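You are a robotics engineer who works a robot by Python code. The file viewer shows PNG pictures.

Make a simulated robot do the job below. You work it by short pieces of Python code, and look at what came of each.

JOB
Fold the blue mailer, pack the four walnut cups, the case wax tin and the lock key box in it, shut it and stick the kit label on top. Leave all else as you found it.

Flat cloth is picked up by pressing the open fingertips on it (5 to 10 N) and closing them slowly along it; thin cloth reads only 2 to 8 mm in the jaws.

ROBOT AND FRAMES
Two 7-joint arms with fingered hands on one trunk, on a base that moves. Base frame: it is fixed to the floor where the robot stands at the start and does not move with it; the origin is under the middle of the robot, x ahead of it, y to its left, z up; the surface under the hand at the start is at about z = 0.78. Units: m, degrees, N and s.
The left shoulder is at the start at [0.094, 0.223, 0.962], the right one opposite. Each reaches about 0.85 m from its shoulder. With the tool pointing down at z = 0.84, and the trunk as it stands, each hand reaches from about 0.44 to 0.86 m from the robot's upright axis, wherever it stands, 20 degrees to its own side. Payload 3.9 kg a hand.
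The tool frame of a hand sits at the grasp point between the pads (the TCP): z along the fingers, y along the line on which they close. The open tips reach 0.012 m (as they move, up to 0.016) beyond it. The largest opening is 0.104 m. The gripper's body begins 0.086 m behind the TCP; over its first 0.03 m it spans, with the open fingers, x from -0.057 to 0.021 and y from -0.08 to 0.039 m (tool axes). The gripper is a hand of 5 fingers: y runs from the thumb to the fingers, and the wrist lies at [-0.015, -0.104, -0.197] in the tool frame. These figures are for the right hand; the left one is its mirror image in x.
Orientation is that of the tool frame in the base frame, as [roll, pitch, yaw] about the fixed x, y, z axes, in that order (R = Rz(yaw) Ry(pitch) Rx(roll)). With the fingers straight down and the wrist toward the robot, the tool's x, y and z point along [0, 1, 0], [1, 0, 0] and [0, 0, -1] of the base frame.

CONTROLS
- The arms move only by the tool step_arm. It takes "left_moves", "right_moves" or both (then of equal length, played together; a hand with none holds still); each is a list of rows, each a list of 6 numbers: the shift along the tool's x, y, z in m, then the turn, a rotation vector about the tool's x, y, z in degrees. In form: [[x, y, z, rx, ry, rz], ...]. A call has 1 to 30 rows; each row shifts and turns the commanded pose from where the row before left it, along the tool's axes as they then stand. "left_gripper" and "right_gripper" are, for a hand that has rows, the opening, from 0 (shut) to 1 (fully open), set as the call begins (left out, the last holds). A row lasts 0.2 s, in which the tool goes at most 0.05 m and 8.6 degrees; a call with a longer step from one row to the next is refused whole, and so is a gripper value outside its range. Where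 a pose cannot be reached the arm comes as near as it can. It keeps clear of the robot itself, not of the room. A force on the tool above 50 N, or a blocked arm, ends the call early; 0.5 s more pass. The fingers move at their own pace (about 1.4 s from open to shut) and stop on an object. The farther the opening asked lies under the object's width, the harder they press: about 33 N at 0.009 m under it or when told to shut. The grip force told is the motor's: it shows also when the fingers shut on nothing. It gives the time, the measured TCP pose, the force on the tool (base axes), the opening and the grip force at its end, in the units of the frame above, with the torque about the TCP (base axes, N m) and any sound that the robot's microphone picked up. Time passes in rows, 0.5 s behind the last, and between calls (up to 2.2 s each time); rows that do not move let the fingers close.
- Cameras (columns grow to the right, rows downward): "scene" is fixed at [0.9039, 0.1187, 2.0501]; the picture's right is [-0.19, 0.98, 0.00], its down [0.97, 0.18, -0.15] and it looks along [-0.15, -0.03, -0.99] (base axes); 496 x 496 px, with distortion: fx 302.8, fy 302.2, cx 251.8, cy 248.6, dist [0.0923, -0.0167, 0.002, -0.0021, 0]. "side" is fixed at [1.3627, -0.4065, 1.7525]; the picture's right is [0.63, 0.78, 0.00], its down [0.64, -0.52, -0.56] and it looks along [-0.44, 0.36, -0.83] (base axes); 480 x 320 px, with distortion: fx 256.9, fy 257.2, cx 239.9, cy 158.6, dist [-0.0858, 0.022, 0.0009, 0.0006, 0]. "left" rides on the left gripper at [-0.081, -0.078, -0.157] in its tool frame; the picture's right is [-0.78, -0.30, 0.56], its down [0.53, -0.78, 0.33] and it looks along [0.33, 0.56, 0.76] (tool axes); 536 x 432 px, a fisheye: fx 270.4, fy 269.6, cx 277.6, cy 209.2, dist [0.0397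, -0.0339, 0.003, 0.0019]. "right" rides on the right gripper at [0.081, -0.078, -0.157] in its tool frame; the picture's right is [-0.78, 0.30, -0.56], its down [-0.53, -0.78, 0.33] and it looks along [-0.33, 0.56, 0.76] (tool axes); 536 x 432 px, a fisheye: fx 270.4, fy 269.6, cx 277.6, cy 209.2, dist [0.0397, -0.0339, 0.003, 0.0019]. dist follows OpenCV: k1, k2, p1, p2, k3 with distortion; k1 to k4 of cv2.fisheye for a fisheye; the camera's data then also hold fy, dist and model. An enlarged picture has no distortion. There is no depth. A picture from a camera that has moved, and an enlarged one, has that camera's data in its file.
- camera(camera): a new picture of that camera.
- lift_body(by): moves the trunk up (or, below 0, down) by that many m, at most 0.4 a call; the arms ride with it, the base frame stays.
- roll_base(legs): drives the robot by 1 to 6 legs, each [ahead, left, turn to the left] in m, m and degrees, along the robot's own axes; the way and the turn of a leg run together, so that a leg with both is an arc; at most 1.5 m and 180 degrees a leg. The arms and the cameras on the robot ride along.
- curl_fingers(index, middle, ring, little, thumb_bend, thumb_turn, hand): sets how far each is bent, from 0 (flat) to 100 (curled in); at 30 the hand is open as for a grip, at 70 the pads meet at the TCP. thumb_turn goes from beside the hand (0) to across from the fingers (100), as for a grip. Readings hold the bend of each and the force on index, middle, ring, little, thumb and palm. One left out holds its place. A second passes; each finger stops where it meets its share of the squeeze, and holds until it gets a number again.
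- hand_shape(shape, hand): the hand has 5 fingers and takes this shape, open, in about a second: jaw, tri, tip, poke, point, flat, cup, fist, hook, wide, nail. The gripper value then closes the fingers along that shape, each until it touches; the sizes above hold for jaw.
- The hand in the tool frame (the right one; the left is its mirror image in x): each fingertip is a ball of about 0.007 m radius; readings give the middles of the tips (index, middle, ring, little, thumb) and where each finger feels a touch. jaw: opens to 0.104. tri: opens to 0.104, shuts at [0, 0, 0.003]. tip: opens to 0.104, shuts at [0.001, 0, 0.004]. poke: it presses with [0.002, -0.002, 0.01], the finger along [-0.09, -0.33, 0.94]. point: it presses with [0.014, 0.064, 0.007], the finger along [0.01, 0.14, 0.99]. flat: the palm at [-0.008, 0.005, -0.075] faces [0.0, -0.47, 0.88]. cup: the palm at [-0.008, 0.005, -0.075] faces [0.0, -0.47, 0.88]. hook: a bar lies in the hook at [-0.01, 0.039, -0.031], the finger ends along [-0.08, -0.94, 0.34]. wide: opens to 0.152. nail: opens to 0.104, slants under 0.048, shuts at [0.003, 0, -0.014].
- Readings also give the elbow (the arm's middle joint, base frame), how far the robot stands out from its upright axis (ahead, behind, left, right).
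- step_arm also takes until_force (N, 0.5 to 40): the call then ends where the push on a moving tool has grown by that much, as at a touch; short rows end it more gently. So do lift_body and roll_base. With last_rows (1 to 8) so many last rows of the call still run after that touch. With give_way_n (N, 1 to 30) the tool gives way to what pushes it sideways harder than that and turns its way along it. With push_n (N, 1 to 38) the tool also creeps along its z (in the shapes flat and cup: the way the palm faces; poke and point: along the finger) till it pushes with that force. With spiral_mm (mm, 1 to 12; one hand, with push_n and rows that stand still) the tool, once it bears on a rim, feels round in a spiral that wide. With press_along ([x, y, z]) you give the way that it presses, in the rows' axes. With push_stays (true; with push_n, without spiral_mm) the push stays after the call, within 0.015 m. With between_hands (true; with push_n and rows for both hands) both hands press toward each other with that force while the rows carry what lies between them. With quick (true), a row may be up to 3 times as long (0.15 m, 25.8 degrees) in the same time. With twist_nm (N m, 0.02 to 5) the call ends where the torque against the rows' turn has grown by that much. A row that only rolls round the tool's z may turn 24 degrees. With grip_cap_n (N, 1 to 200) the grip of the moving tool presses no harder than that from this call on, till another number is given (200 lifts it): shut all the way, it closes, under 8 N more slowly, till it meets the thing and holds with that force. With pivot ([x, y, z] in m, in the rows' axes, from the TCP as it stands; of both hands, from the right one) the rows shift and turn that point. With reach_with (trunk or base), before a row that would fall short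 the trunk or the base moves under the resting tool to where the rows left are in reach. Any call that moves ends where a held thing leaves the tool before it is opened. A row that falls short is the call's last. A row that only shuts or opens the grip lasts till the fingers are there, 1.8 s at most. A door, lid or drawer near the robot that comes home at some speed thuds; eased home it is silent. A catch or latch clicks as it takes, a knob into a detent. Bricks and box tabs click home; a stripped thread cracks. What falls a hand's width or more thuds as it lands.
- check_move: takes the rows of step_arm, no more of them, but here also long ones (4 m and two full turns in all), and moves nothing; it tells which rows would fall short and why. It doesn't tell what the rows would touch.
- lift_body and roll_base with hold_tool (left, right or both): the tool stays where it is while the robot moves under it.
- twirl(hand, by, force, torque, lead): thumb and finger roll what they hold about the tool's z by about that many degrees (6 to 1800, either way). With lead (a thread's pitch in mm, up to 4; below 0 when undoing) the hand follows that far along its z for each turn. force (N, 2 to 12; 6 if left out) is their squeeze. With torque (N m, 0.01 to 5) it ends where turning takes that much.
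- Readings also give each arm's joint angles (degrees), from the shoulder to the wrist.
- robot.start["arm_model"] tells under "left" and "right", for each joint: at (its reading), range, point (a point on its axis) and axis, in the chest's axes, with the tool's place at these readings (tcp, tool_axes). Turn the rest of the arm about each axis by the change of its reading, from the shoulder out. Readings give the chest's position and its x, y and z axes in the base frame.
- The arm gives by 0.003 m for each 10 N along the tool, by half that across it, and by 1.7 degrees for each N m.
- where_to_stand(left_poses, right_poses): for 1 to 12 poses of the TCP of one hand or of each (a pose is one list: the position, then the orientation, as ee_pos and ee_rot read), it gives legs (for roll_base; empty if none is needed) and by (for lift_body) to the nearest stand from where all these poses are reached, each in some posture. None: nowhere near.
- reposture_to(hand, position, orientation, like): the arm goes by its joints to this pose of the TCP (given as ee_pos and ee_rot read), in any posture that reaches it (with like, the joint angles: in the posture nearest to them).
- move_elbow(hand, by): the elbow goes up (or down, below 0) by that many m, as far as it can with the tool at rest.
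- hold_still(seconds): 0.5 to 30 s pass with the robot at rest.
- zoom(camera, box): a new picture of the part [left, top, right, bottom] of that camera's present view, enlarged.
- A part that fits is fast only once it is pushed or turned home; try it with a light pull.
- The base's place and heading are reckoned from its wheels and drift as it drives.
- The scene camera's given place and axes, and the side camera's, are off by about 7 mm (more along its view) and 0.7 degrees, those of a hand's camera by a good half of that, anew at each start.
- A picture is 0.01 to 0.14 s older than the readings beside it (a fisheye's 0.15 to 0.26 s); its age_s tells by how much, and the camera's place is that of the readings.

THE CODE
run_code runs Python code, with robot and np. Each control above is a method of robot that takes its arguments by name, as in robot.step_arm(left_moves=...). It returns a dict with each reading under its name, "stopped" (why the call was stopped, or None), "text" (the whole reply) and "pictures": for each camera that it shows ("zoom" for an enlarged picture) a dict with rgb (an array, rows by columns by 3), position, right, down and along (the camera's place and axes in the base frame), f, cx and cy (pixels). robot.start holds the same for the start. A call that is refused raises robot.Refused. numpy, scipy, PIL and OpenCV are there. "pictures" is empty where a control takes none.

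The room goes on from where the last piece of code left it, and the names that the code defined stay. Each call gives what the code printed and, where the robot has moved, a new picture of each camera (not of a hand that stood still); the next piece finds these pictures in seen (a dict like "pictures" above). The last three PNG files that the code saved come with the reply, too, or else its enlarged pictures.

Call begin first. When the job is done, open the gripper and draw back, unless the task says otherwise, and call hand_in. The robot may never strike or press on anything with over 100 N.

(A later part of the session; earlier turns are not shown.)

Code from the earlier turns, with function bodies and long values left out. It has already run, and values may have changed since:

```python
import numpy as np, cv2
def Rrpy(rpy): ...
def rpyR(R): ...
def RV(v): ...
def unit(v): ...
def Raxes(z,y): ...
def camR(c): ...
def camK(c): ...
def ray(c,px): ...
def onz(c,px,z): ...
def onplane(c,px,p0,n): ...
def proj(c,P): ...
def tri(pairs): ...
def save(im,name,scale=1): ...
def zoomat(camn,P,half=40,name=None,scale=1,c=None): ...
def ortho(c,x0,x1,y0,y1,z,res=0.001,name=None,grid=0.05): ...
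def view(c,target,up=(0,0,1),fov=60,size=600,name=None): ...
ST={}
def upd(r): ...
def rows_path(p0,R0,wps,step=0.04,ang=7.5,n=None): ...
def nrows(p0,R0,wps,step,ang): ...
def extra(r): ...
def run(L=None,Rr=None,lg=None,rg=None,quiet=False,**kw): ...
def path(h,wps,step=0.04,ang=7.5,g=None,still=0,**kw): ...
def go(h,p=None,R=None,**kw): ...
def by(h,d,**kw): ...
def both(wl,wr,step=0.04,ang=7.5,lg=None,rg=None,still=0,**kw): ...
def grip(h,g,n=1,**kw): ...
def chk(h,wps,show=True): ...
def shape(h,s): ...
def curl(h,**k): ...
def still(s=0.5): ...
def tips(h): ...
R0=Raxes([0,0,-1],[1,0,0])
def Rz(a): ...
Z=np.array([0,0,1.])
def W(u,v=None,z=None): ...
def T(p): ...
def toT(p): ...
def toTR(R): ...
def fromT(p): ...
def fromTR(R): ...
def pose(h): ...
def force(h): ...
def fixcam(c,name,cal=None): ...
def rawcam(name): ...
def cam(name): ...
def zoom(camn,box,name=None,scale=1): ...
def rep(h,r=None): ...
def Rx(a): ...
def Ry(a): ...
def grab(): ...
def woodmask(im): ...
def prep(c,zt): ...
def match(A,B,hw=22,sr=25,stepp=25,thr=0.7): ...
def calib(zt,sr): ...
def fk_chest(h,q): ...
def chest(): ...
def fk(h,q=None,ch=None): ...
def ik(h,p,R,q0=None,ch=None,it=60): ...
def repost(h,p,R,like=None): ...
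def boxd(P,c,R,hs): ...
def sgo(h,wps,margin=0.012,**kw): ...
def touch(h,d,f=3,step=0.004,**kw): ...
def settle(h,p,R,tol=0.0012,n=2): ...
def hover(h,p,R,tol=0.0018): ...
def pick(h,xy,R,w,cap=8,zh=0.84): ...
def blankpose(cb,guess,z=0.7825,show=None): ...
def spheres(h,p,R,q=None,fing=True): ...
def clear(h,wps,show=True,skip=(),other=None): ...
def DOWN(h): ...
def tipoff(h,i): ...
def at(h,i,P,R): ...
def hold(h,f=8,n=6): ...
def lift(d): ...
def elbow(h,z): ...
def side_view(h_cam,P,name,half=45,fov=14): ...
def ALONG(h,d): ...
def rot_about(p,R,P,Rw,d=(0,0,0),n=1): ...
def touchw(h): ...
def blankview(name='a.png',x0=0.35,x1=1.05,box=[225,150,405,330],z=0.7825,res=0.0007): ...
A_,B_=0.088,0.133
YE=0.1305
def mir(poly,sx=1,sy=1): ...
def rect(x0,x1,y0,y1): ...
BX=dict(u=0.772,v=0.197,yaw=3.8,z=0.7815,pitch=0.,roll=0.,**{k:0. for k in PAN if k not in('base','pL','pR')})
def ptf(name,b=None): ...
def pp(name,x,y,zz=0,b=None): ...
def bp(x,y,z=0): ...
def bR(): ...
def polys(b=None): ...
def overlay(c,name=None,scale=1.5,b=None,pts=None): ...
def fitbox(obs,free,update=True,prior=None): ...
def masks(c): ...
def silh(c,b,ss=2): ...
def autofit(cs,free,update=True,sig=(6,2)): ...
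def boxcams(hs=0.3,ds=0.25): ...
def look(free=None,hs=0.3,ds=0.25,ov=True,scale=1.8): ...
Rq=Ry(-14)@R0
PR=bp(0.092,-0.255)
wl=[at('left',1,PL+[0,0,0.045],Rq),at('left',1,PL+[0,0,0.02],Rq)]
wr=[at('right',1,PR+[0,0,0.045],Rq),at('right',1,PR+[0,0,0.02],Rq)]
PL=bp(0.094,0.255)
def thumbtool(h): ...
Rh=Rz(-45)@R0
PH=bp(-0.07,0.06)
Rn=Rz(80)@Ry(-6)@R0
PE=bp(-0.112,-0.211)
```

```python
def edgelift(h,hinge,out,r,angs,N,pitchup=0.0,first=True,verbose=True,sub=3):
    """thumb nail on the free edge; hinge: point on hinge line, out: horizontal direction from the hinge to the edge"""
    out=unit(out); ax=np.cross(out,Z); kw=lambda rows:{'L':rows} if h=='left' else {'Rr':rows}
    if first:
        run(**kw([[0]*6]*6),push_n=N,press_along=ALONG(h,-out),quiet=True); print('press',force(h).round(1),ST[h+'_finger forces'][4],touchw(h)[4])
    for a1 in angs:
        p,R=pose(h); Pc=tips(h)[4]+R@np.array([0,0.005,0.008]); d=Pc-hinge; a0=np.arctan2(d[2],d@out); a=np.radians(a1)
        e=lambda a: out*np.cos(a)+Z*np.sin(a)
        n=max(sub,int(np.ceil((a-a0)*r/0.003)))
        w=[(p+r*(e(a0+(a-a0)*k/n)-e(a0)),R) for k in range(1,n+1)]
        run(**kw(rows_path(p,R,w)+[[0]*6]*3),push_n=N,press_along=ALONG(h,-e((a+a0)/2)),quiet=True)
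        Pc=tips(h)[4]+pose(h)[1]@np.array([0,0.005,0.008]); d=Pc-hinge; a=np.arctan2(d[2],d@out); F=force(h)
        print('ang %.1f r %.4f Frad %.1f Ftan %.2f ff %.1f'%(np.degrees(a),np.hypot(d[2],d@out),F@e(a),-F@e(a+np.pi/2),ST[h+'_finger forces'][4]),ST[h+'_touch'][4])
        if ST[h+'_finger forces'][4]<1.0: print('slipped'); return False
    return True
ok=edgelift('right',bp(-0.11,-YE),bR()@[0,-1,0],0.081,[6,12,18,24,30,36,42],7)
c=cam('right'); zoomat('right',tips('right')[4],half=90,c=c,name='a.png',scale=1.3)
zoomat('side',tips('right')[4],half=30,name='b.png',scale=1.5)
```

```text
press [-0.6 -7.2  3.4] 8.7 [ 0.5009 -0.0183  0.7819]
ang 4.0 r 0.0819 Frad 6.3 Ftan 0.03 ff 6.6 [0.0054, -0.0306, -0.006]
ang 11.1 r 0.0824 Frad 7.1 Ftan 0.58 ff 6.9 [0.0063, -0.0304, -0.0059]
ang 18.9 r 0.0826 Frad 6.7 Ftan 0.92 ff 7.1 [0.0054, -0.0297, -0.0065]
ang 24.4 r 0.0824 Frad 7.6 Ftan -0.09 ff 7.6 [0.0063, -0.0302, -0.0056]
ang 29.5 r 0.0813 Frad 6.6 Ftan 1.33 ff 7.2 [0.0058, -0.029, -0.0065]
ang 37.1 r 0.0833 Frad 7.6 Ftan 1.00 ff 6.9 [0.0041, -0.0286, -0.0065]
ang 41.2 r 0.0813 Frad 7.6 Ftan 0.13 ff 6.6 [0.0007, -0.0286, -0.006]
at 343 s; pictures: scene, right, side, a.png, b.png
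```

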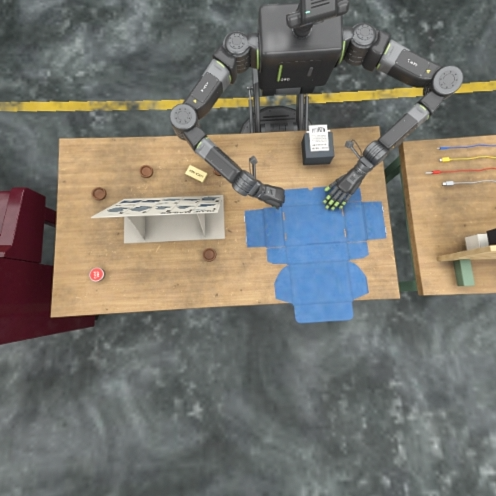

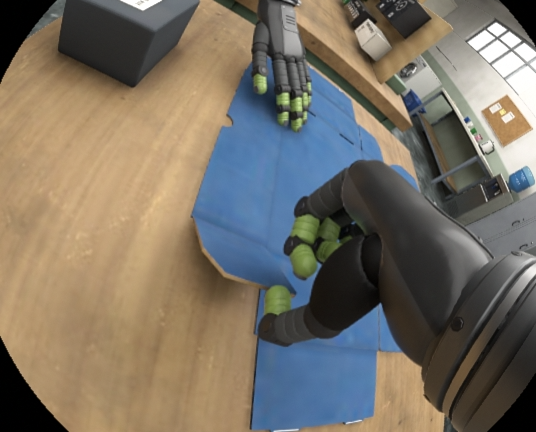

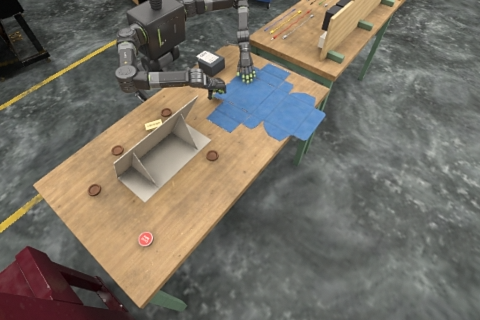

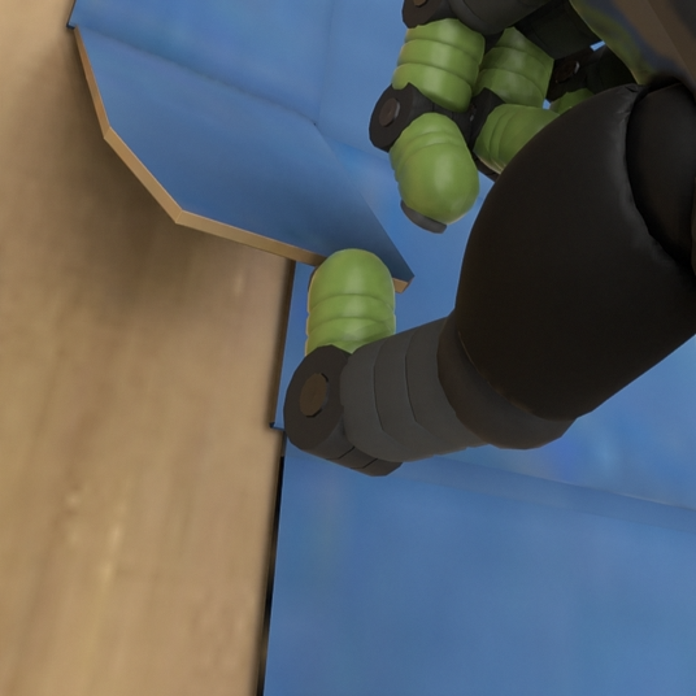

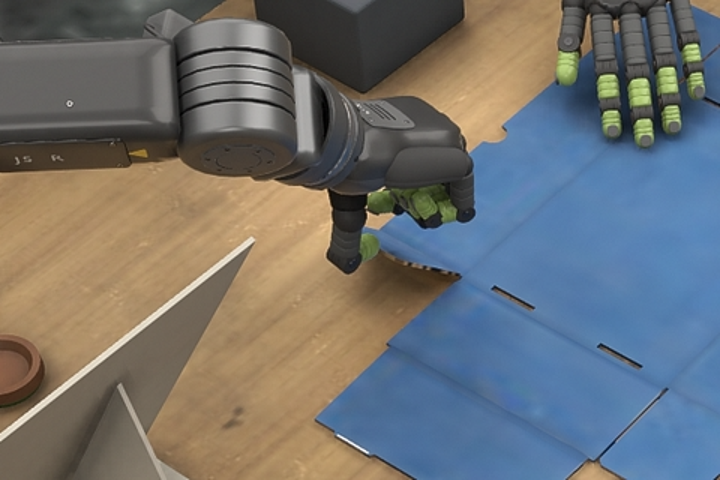

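```python
by('right',[0,-0.012,0.010],step=0.004,quiet=True)
go('right',pose('right')[0]+[-0.02,-0.01,0.015],Rz(60)@R0); still(0.5)
c=cam('right'); z1=zoomat('right',bp(-0.12,-0.17,0.02),half=80,c=c)
BX['eFR']=20; autofit([z1]+boxcams(),['eFR','F','u','v','yaw']); overlay(z1,'a.png',1.3)
still(10); z2=zoomat('right',bp(-0.12,-0.17,0.02),half=80,c=c); autofit([z2],['eFR'])
```

```text
R p=[0.49   0.0121 0.8571] z=[-0.01  0.01 -1.  ] y=[0.5  0.87 0.  ] F=[0.1 1.  1. ] w=0.0136 g=0.2 ff=[0.1, 0.1, 0.0, 0.1, 0.1, 0.1] q=[ 113   46 -102  100  104  -49  -10]
{'eFR': 18.8, 'F': -0.3, 'u': 0.6118, 'v': 0.1962, 'yaw': 0.6}
{'eFR': 18.7}
at 356 s; pictures: scene, right, side, a.png
```

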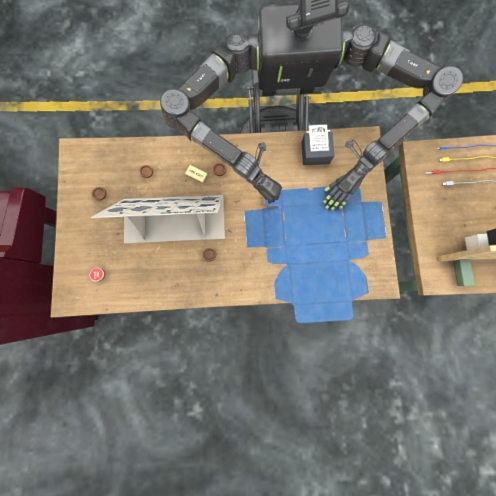

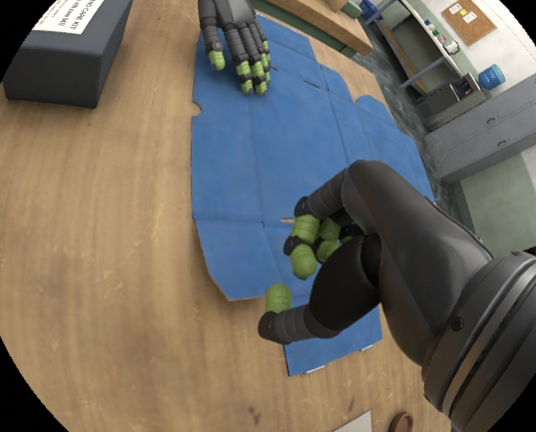

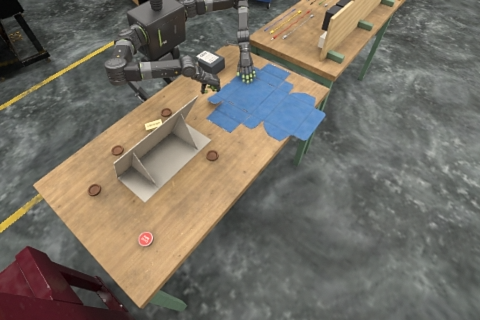

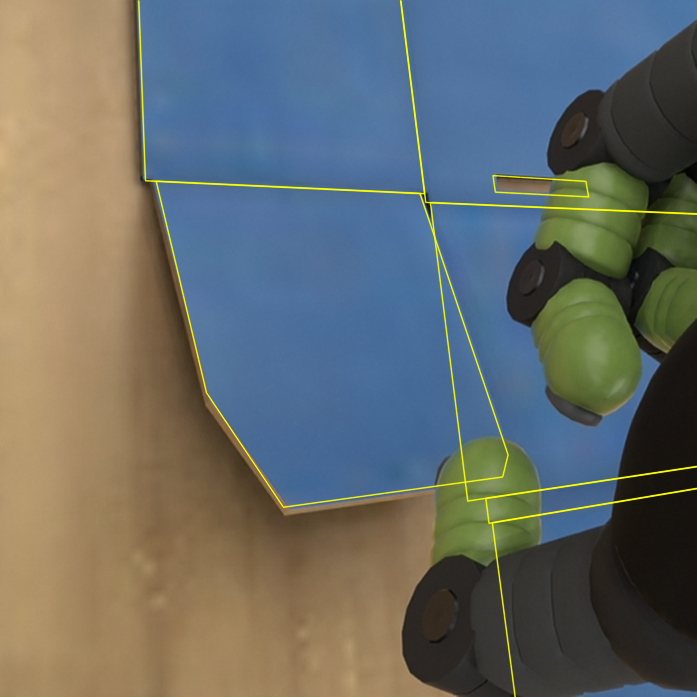

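```python
by('left',[0,0,0.012],step=0.002,quiet=True); by('left',[0,0,0.07],step=0.02,quiet=True)
shape('left','poke')
Rh=Rz(-40)@Ry(-10)@R0; PH=bp(0.015,0.055)
sgo('left',[at('left',0,PH+[0,0,0.07],Rh),at('left',0,PH+[0,0,0.022],Rh)],still=1)
touch('left',[0,0,-0.025],f=3,step=0.002,quiet=True); hold('left',18,n=8); print(tips('left')[0])
curl('right',index=100,middle=100,ring=100,little=100); still(0.5); print(ST['right_fingertips'])
Rn=Rz(10)@Ry(-6)@R0; PE=bp(-0.174,-0.177)
sgo('right',[at('right',4,PE+[0,0,0.07],Rn),at('right',4,PE+[0,0,0.02],Rn)],still=2)
touch('right',[0,0,-0.016],f=2.5,step=0.002,quiet=True); print(tips('right')[4],touchw('right'),ST['right_finger forces'])
cs=look(['u','v','yaw','eFR'])
c=cam('right'); zoomat('right',tips('right')[4],half=90,c=c,name='c.png',scale=1.3)
```

```text
left clear {} ik err 0.000 0.0 [100.  36. -99.  76.  91. -34.   1.]
L p=[0.627  0.2543 0.8033] z=[ 0.13 -0.11 -0.99] y=[ 0.75 -0.63  0.17] F=[0.9 0.1 0.2] w=0.0001 g=0.0 ff=[0.1, 0.0, 0.0, 0.0, 0.0, 0.1] q=[100  36 -99  77  90 -34   2]
   >> stopped in row 9 (left hand): the force on the tool changed by as much as was asked; the commanded pose now lies on the row's line, as far along as the tool got
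   STOPPED: stopped in row 9 (left hand): the force on the tool changed by as much as was asked; the commanded pose now lies on the row's line, as far along as the tool got
L p=[0.628  0.2536 0.7928] z=[ 0.14 -0.12 -0.98] y=[ 0.75 -0.63  0.19] F=[-1.3  1.9 18. ] w=0.0001 g=0.1 ff=[18.1, 0.1, 0.0, 0.0, 0.1, 0.1] q=[ 98  35 -99  76  90 -32   1]
[0.6249 0.2527 0.7901]
[[0.0059, -0.0051, -0.0585], [-0.0093, -0.0063, -0.0571], [-0.025, -0.0096, -0.062], [-0.0362, -0.0093, -0.067], [0.0008, -0.0307, -0.0141]]
right clear {} ik err 0.000 0.0 [ 109.   41. -112.  119.   43.  -62.   85.]
R p=[0.4718 0.0212 0.7913] z=[ 0.1   0.02 -0.99] y=[0.98 0.18 0.1 ] F=[-0.1 -1.  -0.2] w=0.0359 g=0.0 ff=[0.0, 0.1, 0.1, 0.1, 0.0, 0.1] q=[ 109   42 -111  120   43  -63   85]
   >> stopped in row 8 (right hand): the force on the tool changed by as much as was asked; the commanded pose now lies on the row's line, as far along as the tool got
   STOPPED: stopped in row 8 (right hand): the force on the tool changed by as much as was asked; the commanded pose now lies on the row's line, as far along as the tool got
[0.44   0.0176 0.788 ] [None, None, None, None, array([0.4429, 0.018 , 0.7802])] [0.0, 0.1, 0.1, 0.0, 0.1, 0.0]
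{'u': 0.6116, 'v': 0.1973, 'yaw': 0.4, 'eFR': 19.1}
at 373 s; pictures: scene, right, left, side, a.png, b.png, c.png
```

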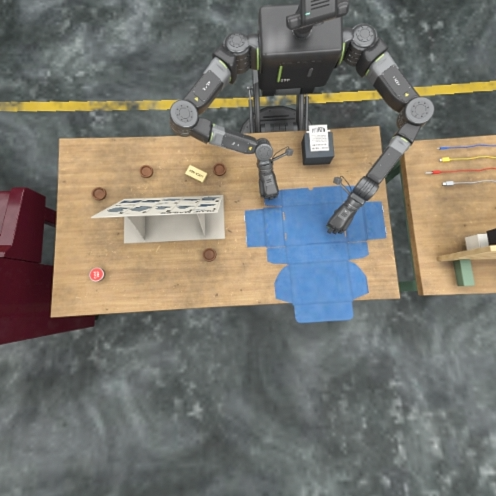

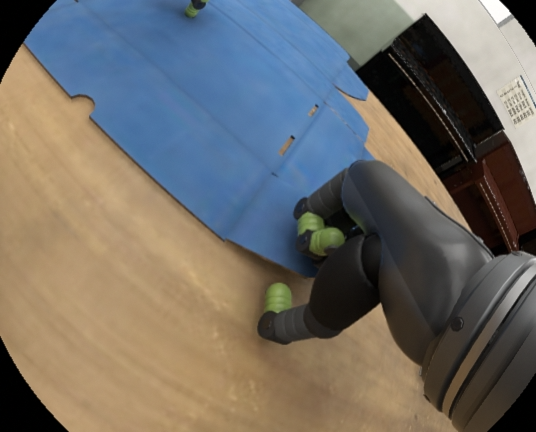

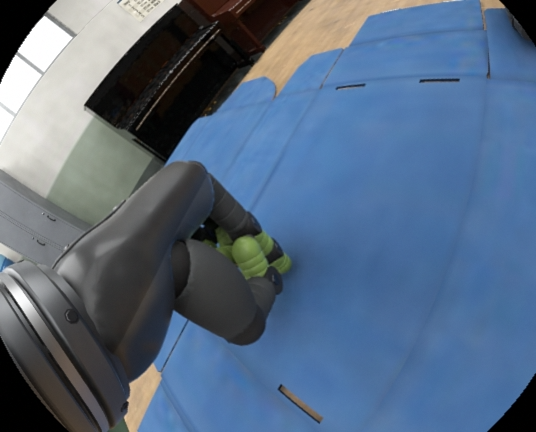

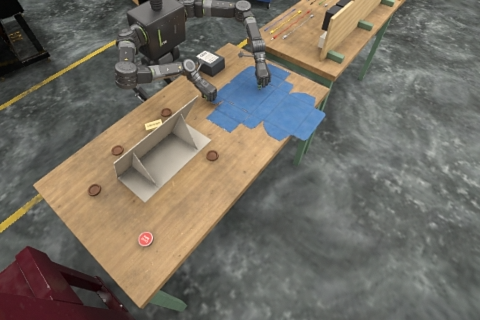

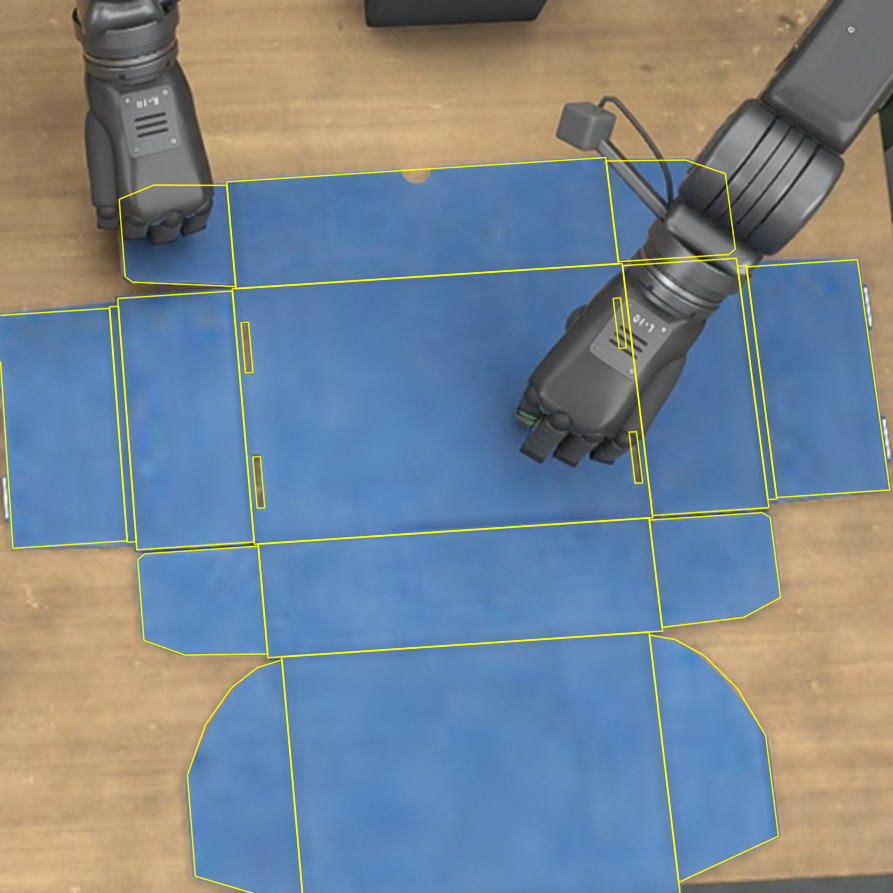

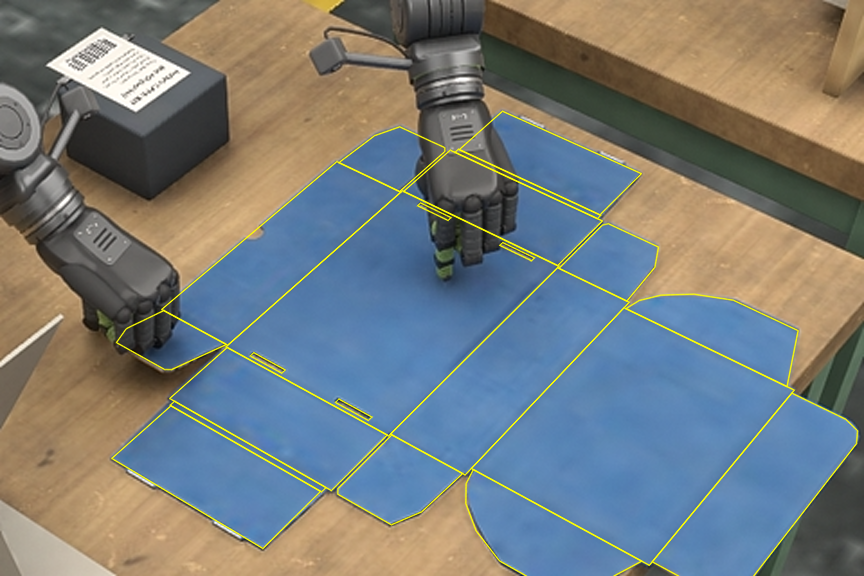

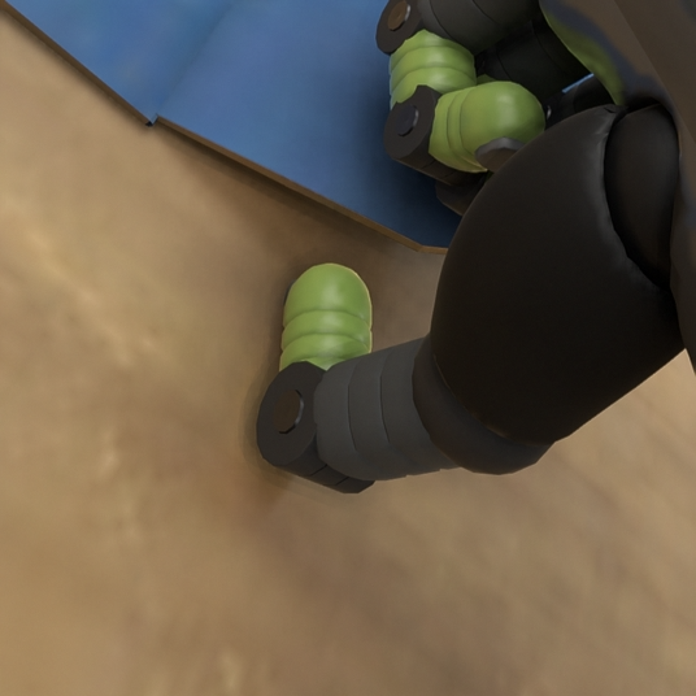

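```python
R=pose('right')[1]
go('right',*at('right',4,bp(-0.153,-0.177,0.0085),R),step=0.003,until_force=8); print(tips('right')[4],touchw('right')[4])
go('right',*at('right',4,bp(-0.153,-0.10,0.009),R),step=0.004,until_force=9); print(tips('right')[4],touchw('right')[4])
c=cam('right'); zoomat('right',tips('right')[4],half=90,c=c,name='c.png',scale=1.3)
```

```text
R p=[0.4898 0.0242 0.7786] z=[ 0.1   0.02 -0.99] y=[0.98 0.18 0.1 ] F=[-1.1  0.3 -0.9] w=0.0364 g=1.0 ff=[0.0, 0.1, 0.3, 0.0, 0.7, 0.0] q=[ 107   40 -111  115   42  -60   83]
[0.4582 0.0193 0.7895] [0.4556 0.021  0.7976]
   >> stopped in row 19 (right hand): the force on the tool changed by as much as was asked; the commanded pose now lies on the row's line, as far along as the tool got
   STOPPED: stopped in row 19 (right hand): the force on the tool changed by as much as was asked; the commanded pose now lies on the row's line, as far along as the tool got
R p=[0.4902 0.0901 0.7773] z=[ 0.1   0.02 -0.99] y=[0.98 0.18 0.1 ] F=[-5.  -3.4 -1.7] w=0.0373 g=4.6 ff=[0.0, 0.1, 0.0, 0.0, 9.5, 0.1] q=[ 104   29 -108  112   42  -66   88]
[0.4568 0.0847 0.7875] [0.4527 0.0826 0.7923]
at 379 s; pictures: scene, right, side, c.png
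```

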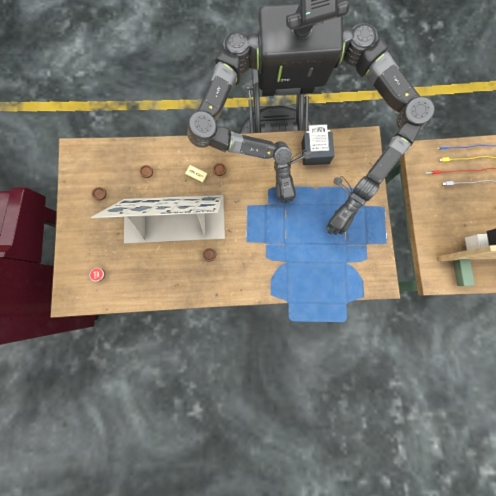

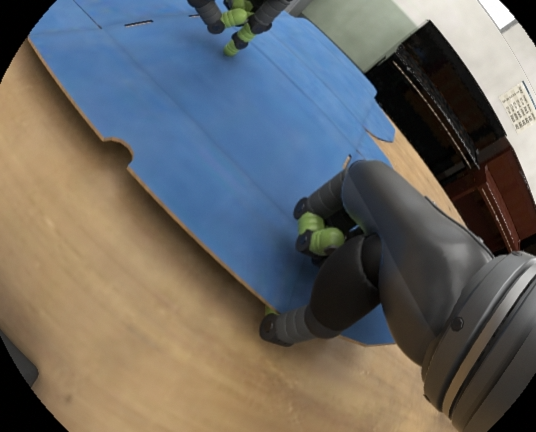

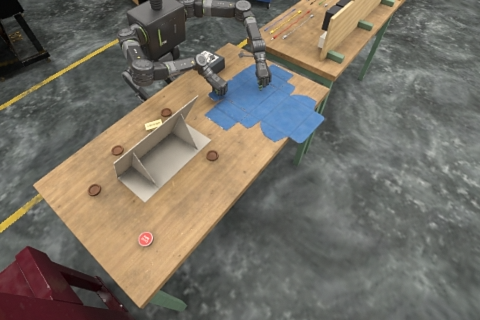

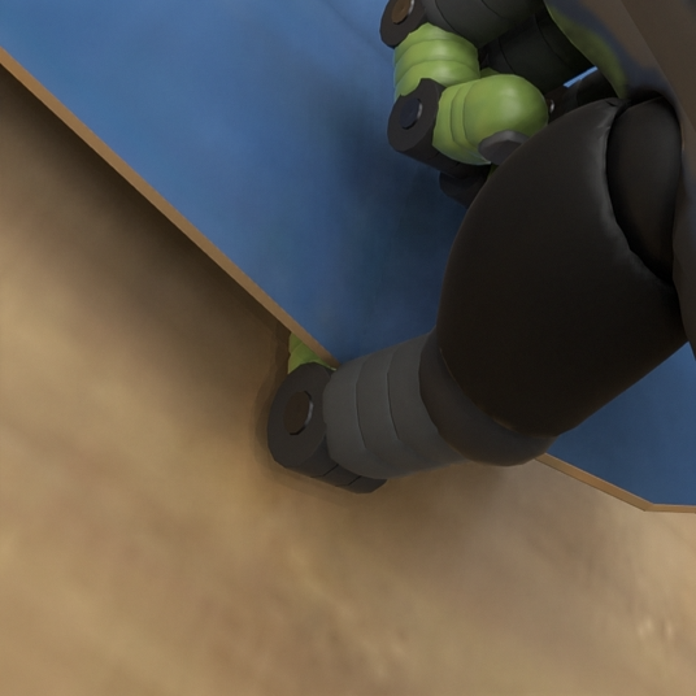

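```python
BX.update(F=14,yaw=-3,eFR=20,u=0.609); cs=boxcams(); autofit(cs,['u','v','yaw','F','eFR'])
def arcpts(hinge,out,r,rho,angs,up=Z):
    out=unit(out); e=lambda a: out*np.cos(a)+up*np.sin(a)
    return [hinge+r*e(a)-rho*e(a+np.pi/2) for a in np.radians(angs)]
def arcpush(h,i,hinge,out,r,rho,angs,Rs=None,up=Z,step=0.005,**kw):
    P=arcpts(hinge,out,r,rho,angs,up); R=pose(h)[1]
    Rs=Rs or [R]*len(P)
    return path(h,[at(h,i,p,R_) for p,R_ in zip(P,Rs)],step=step,**kw)
arcpush('right',4,bp(-A_,-0.10),bR()@[-1,0,0],0.064,0.009,np.arange(22,62,4),until_force=10,still=2); print(tips('right')[4],touchw('right')[4])
BX['F']=58; cs=look(['u','v','yaw','F','eFR'])
```

```text
{'u': 0.6125, 'v': 0.2022, 'yaw': -4.2, 'F': 10.6, 'eFR': 21.9}
R p=[0.5092 0.1169 0.8196] z=[ 0.1   0.02 -1.  ] y=[0.98 0.17 0.1 ] F=[-3.5 -2.5 -4.7] w=0.0377 g=2.7 ff=[0.0, 0.0, 0.0, 0.0, 4.6, 0.0] q=[ 108   24 -104  105   50  -67   84]
[0.4755 0.1109 0.8285] [0.4808 0.1112 0.8331]
{'u': 0.6141, 'v': 0.2115, 'yaw': -4.2, 'F': 57.3, 'eFR': 19.5}
at 383 s; pictures: scene, right, side, a.png, b.png
```

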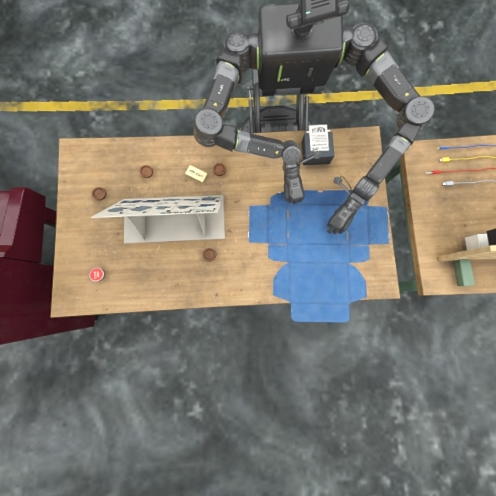

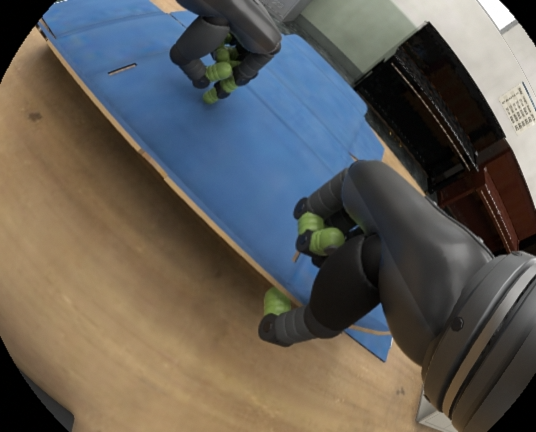

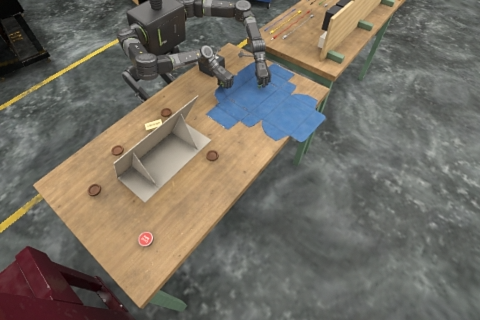

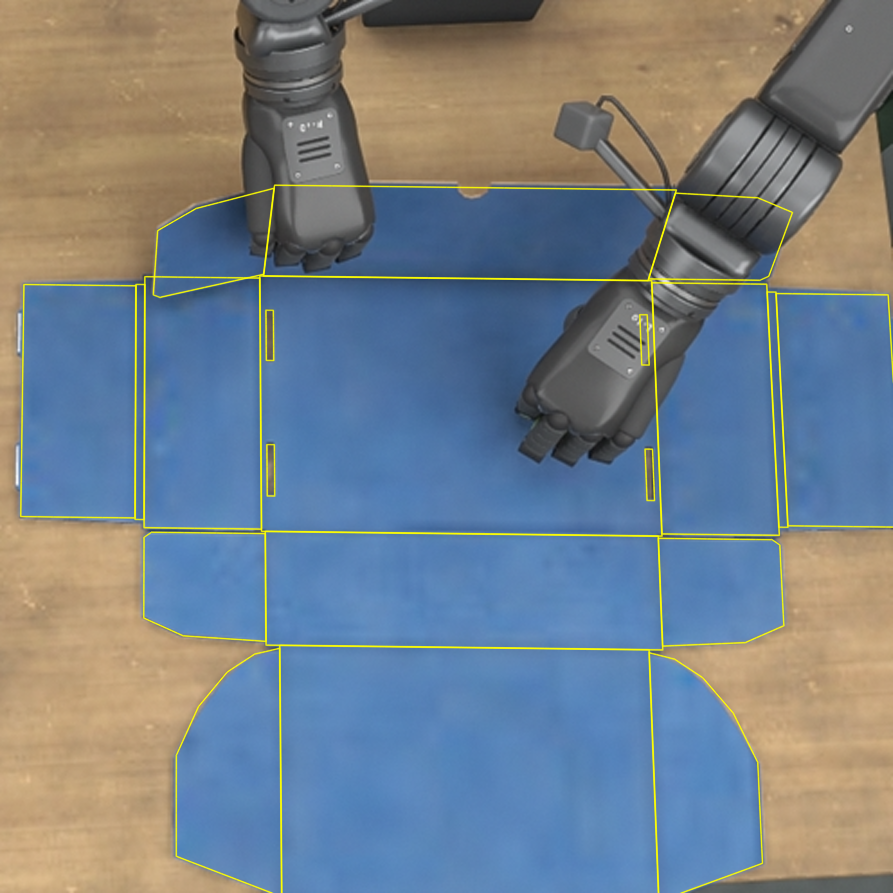

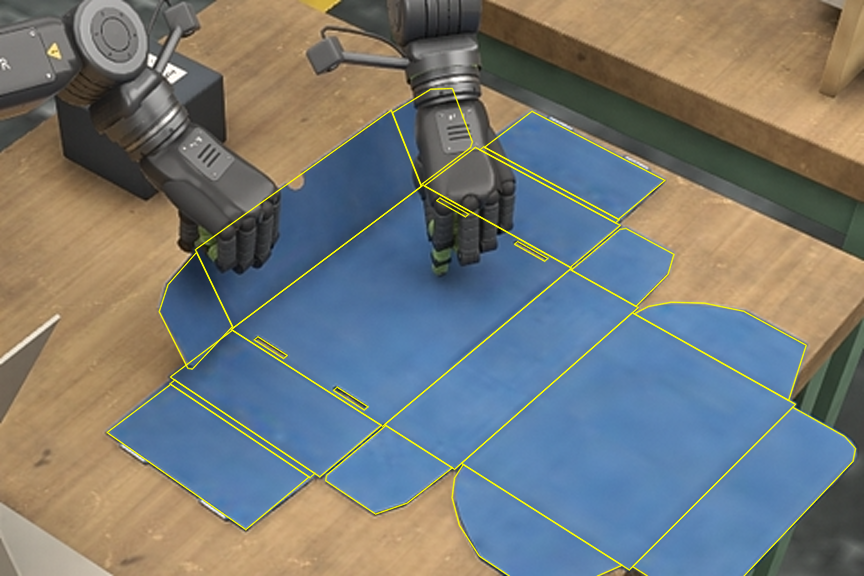

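```python
hF=bp(-A_,-0.098); oF=bR()@[-1,0,0]
Rs=[Rz(10)@Ry(a)@R0 for a in np.linspace(-6,0,8)]
arcpush('right',4,hF,oF,0.064,0.009,np.arange(64,93,4),Rs=Rs,until_force=8,still=2); print(tips('right')[4],touchw('right')[4])
for a in ([96,100],[104,108]):
    arcpush('right',4,hF,oF,0.064,0.009,a,until_force=5,still=2); print(tips('right')[4],touchw('right')[4],ST['left_finger forces'])
BX['F']=104; cs=look(['u','v','yaw','F','eFR'])
```

```text
R p=[0.5447 0.1281 0.8338] z=[-0.  0. -1.] y=[ 0.99  0.17 -0.  ] F=[-3.2 -0.4 -0.4] w=0.0375 g=1.9 ff=[0.0, 0.0, 0.0, 0.0, 3.5, 0.0] q=[ 109   20 -102   91   62  -66   71]
[0.5117 0.1238 0.8485] [0.5183 0.1241 0.8476]
R p=[0.5548 0.1257 0.8332] z=[-0.  0. -1.] y=[ 0.99  0.17 -0.  ] F=[-6.1  0.7  2.3] w=0.0375 g=3.0 ff=[0.1, 0.0, 0.0, 0.0, 6.0, 0.1] q=[ 108   20 -101   89   63  -64   69]
[0.5227 0.1222 0.8474] [0.5287 0.1215 0.8434] [17.9, 0.0, 0.0, 0.0, 0.1, 0.1]
   >> stopped in row 4 (right hand): the force on the tool changed by as much as was asked; the commanded pose now lies on the row's line, as far along as the tool got
   STOPPED: stopped in row 4 (right hand): the force on the tool changed by as much as was asked; the commanded pose now lies on the row's line, as far along as the tool got
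R p=[0.5606 0.123  0.8334] z=[-0.  0. -1.] y=[ 0.98  0.17 -0.  ] F=[-5.7 -0.9  0.9] w=0.0375 g=2.8 ff=[0.1, 0.0, 0.1, 0.0, 5.7, 0.0] q=[ 108   19 -101   88   63  -64   68]
[0.5278 0.1182 0.8473] [0.5341 0.1169 0.8453] [18.2, 0.0, 0.0, 0.1, 0.0, 0.1]
{'u': 0.6192, 'v': 0.2095, 'yaw': -2.1, 'F': 97.6, 'eFR': 20.4}
at 389 s; pictures: scene, right, side, a.png, b.png
```

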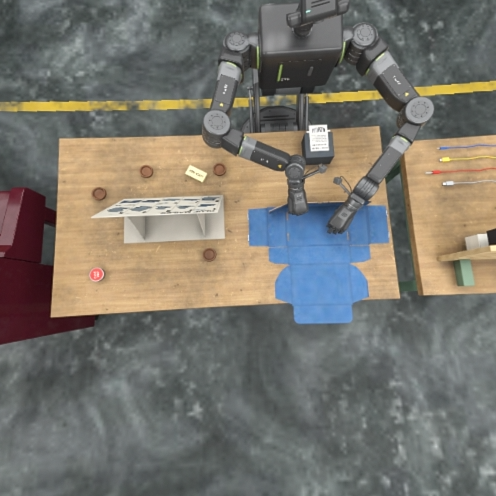

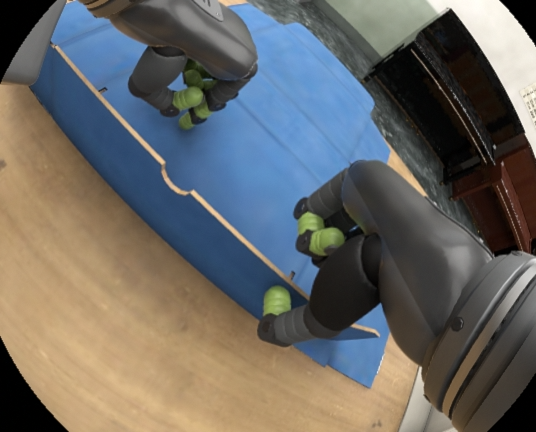

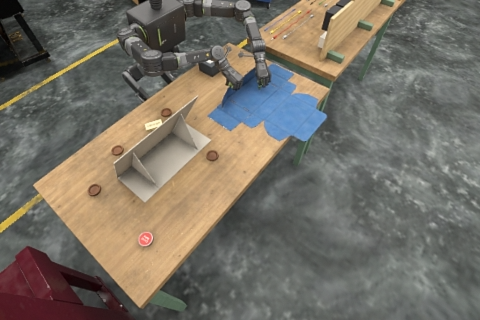

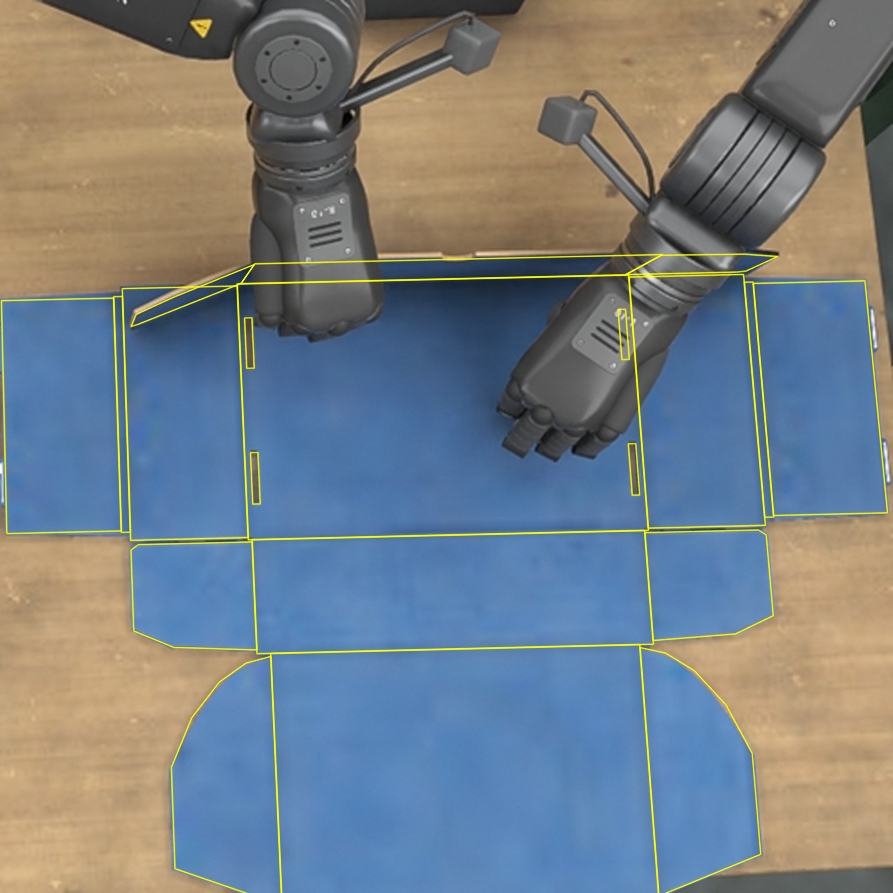

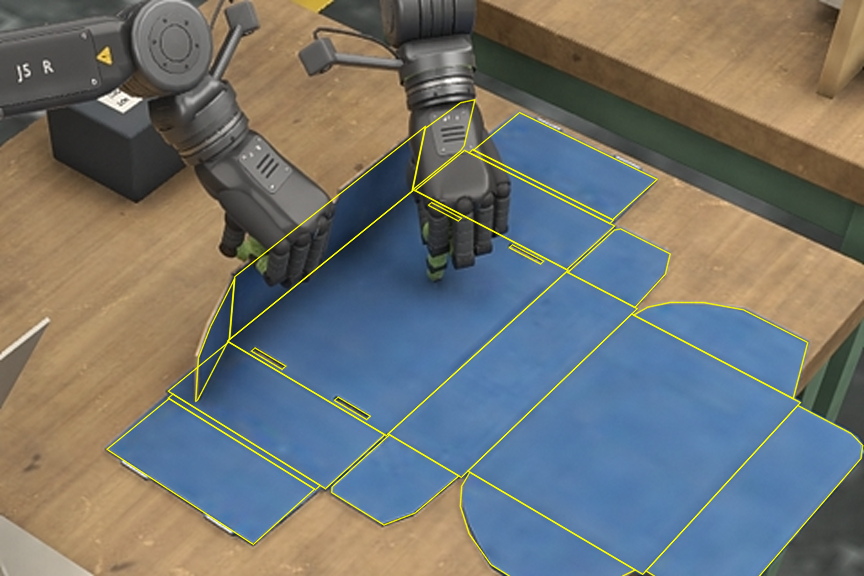

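```python
def bw(**k): b=dict(BX); b.update(k); return b
def atp(off,P,R): return (np.array(P,float)-R@np.array(off,float),R)
def knuckle(h): return tipoff(h,4)+np.array([0,-0.023,-0.004])
R=Rz(5)@R0
go('right',pose('right')[0]+[-0.035,0,0],R,step=0.006,quiet=True)
by('right',[0,0,0.04],quiet=True)
BX['F']=74; cs=boxcams(); autofit(cs,['u','v','yaw','F','eFR'])
kn=knuckle('right')
P0=pp('eFR',-0.14,-0.182,0.024)
w=[atp(kn,P0+[0,0,0.055],R),atp(kn,P0,R)]
sgo('right',w,still=1)
w=[atp(kn,pp('eFR',-0.14,-0.182,0.0095,bw(eFR=a)),R) for a in np.arange(15,-27,-5)]
path('right',w,step=0.005,until_force=5,still=2); print(touchw('right')[4])
cs=boxcams(); BX['eFR']=-24; autofit(cs,['u','v','yaw','F','eFR'])
go('right',*atp(kn,P0,R),step=0.008,quiet=True); by('right',[0,0,0.055],quiet=True)
BX['eFR']=0; cs=look(['u','v','yaw','F','eFR'])
```

```text
{'u': 0.6193, 'v': 0.2095, 'yaw': -2.1, 'F': 68.9, 'eFR': 19.6}
right clear {} ik err 0.000 0.0 [ 107.   27. -101.   84.   64.  -61.   62.]
R p=[0.5943 0.0432 0.8271] z=[ 0.  0. -1.] y=[1.   0.09 0.  ] F=[ 0.2 -0.5  0.2] w=0.0361 g=0.1 ff=[0.0, 0.0, 0.1, 0.0, 0.0, 0.1] q=[ 107   27 -102   85   63  -61   63]
R p=[0.5504 0.0382 0.8066] z=[-0.  0. -1.] y=[ 1.    0.09 -0.  ] F=[ 1.9 -1.   0.8] w=0.0355 g=1.0 ff=[0.1, 0.0, 0.1, 0.0, 1.8, 0.0] q=[ 105   32 -102   97   57  -64   71]
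[0.4931 0.0316 0.8214]
{'u': 0.6192, 'v': 0.2093, 'yaw': -2.2, 'F': 55.2, 'eFR': -3.8}
{'u': 0.6194, 'v': 0.2094, 'yaw': -2.2, 'F': 60.1, 'eFR': 4.1}
at 399 s; pictures: scene, right, side, a.png, b.png
```

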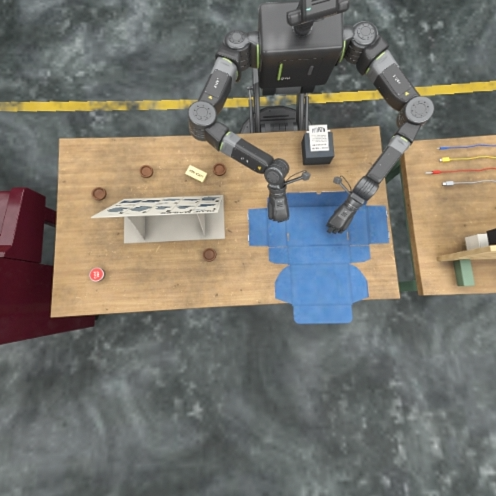

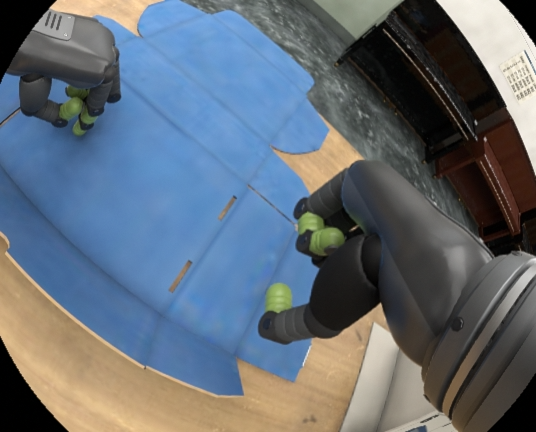

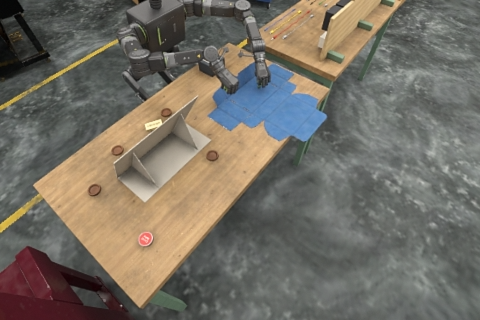

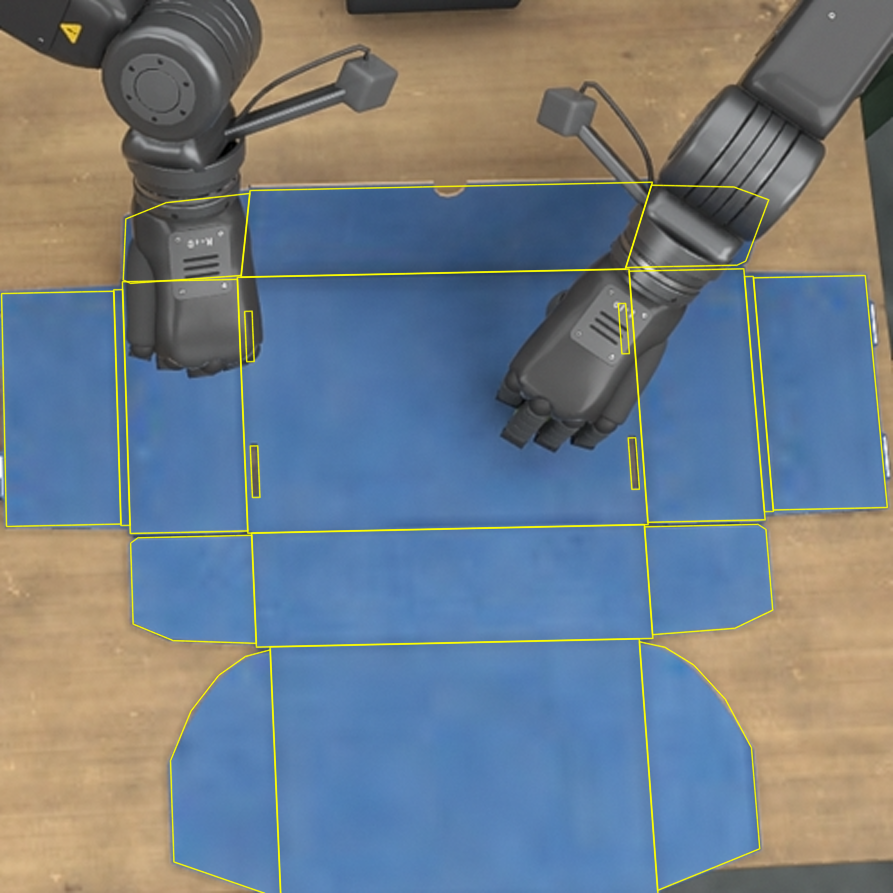

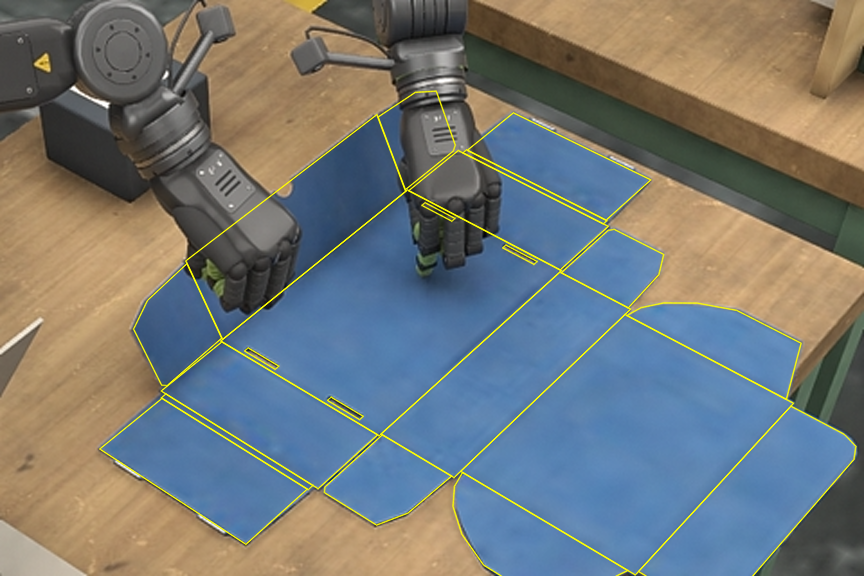

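```python
hold('left',24,n=6)
hF=bp(-A_,-0.088); oF=bR()@[-1,0,0]; R=Rz(12)@R0
P=arcpts(hF,oF,0.062,0.022,[58])[0]
sgo('right',[at('right',4,P+[-0.012,0,0.06],R),at('right',4,P+[-0.012,0,0.0],R),at('right',4,P,R)],still=1,step=0.02)
arcpush('right',4,hF,oF,0.063,0.009,np.arange(62,103,5),until_force=9,still=2); print(tips('right')[4],touchw('right')[4])
angs=np.arange(106,123,4); Rs=[Rz(12)@Ry(a)@R0 for a in np.linspace(2,12,len(angs))]
arcpush('right',4,hF,oF,0.063,0.009,angs,Rs=Rs,until_force=6,still=2); print(tips('right')[4],touchw('right'),ST['left_finger forces'],ST['right_finger forces'])
BX['F']=118; cs=look(['u','v','yaw','F','eFR'])
```

```text
L p=[0.628  0.2525 0.791 ] z=[ 0.14 -0.12 -0.98] y=[ 0.75 -0.63  0.19] F=[-4.3  0.6 24.1] w=0.0001 g=0.0 ff=[24.6, 0.0, 0.1, 0.1, 0.0, 0.0] q=[ 97  35 -98  75  90 -32   0]
right clear {} ik err 0.000 0.0 [ 106.   21. -103.   99.   57.  -66.   77.]
R p=[0.5079 0.131  0.8071] z=[ 0. -0. -1.] y=[0.98 0.2  0.  ] F=[-0.1  0.4  0.4] w=0.0363 g=0.1 ff=[0.1, 0.1, 0.1, 0.0, 0.0, 0.0] q=[ 106   21 -103  100   57  -67   77]
R p=[0.5604 0.1299 0.8311] z=[ 0. -0. -1.] y=[0.98 0.2  0.  ] F=[-4.  -0.7  0.3] w=0.0370 g=1.3 ff=[0.0, 0.0, 0.0, 0.1, 3.2, 0.0] q=[ 107   18 -100   87   62  -63   66]
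[0.529  0.1241 0.8451] [0.5354 0.124  0.8424]
R p=[0.5804 0.13   0.8211] z=[-0.2  -0.04 -0.98] y=[ 0.96  0.21 -0.21] F=[-4.4 -0.2  2.4] w=0.0377 g=3.0 ff=[0.0, 0.1, 0.1, 0.0, 5.6, 0.0] q=[105  11 -99  67  79 -67  47]
[0.5512 0.1263 0.8417] [None, None, None, None, array([0.5558, 0.1231, 0.8329])] [23.6, 0.0, 0.0, 0.0, 0.0, 0.1] [0.0, 0.1, 0.1, 0.0, 5.6, 0.0]
{'u': 0.6196, 'v': 0.2092, 'yaw': -2.2, 'F': 120.6, 'eFR': 4.0}
at 410 s; pictures: scene, right, side, a.png, b.png
```

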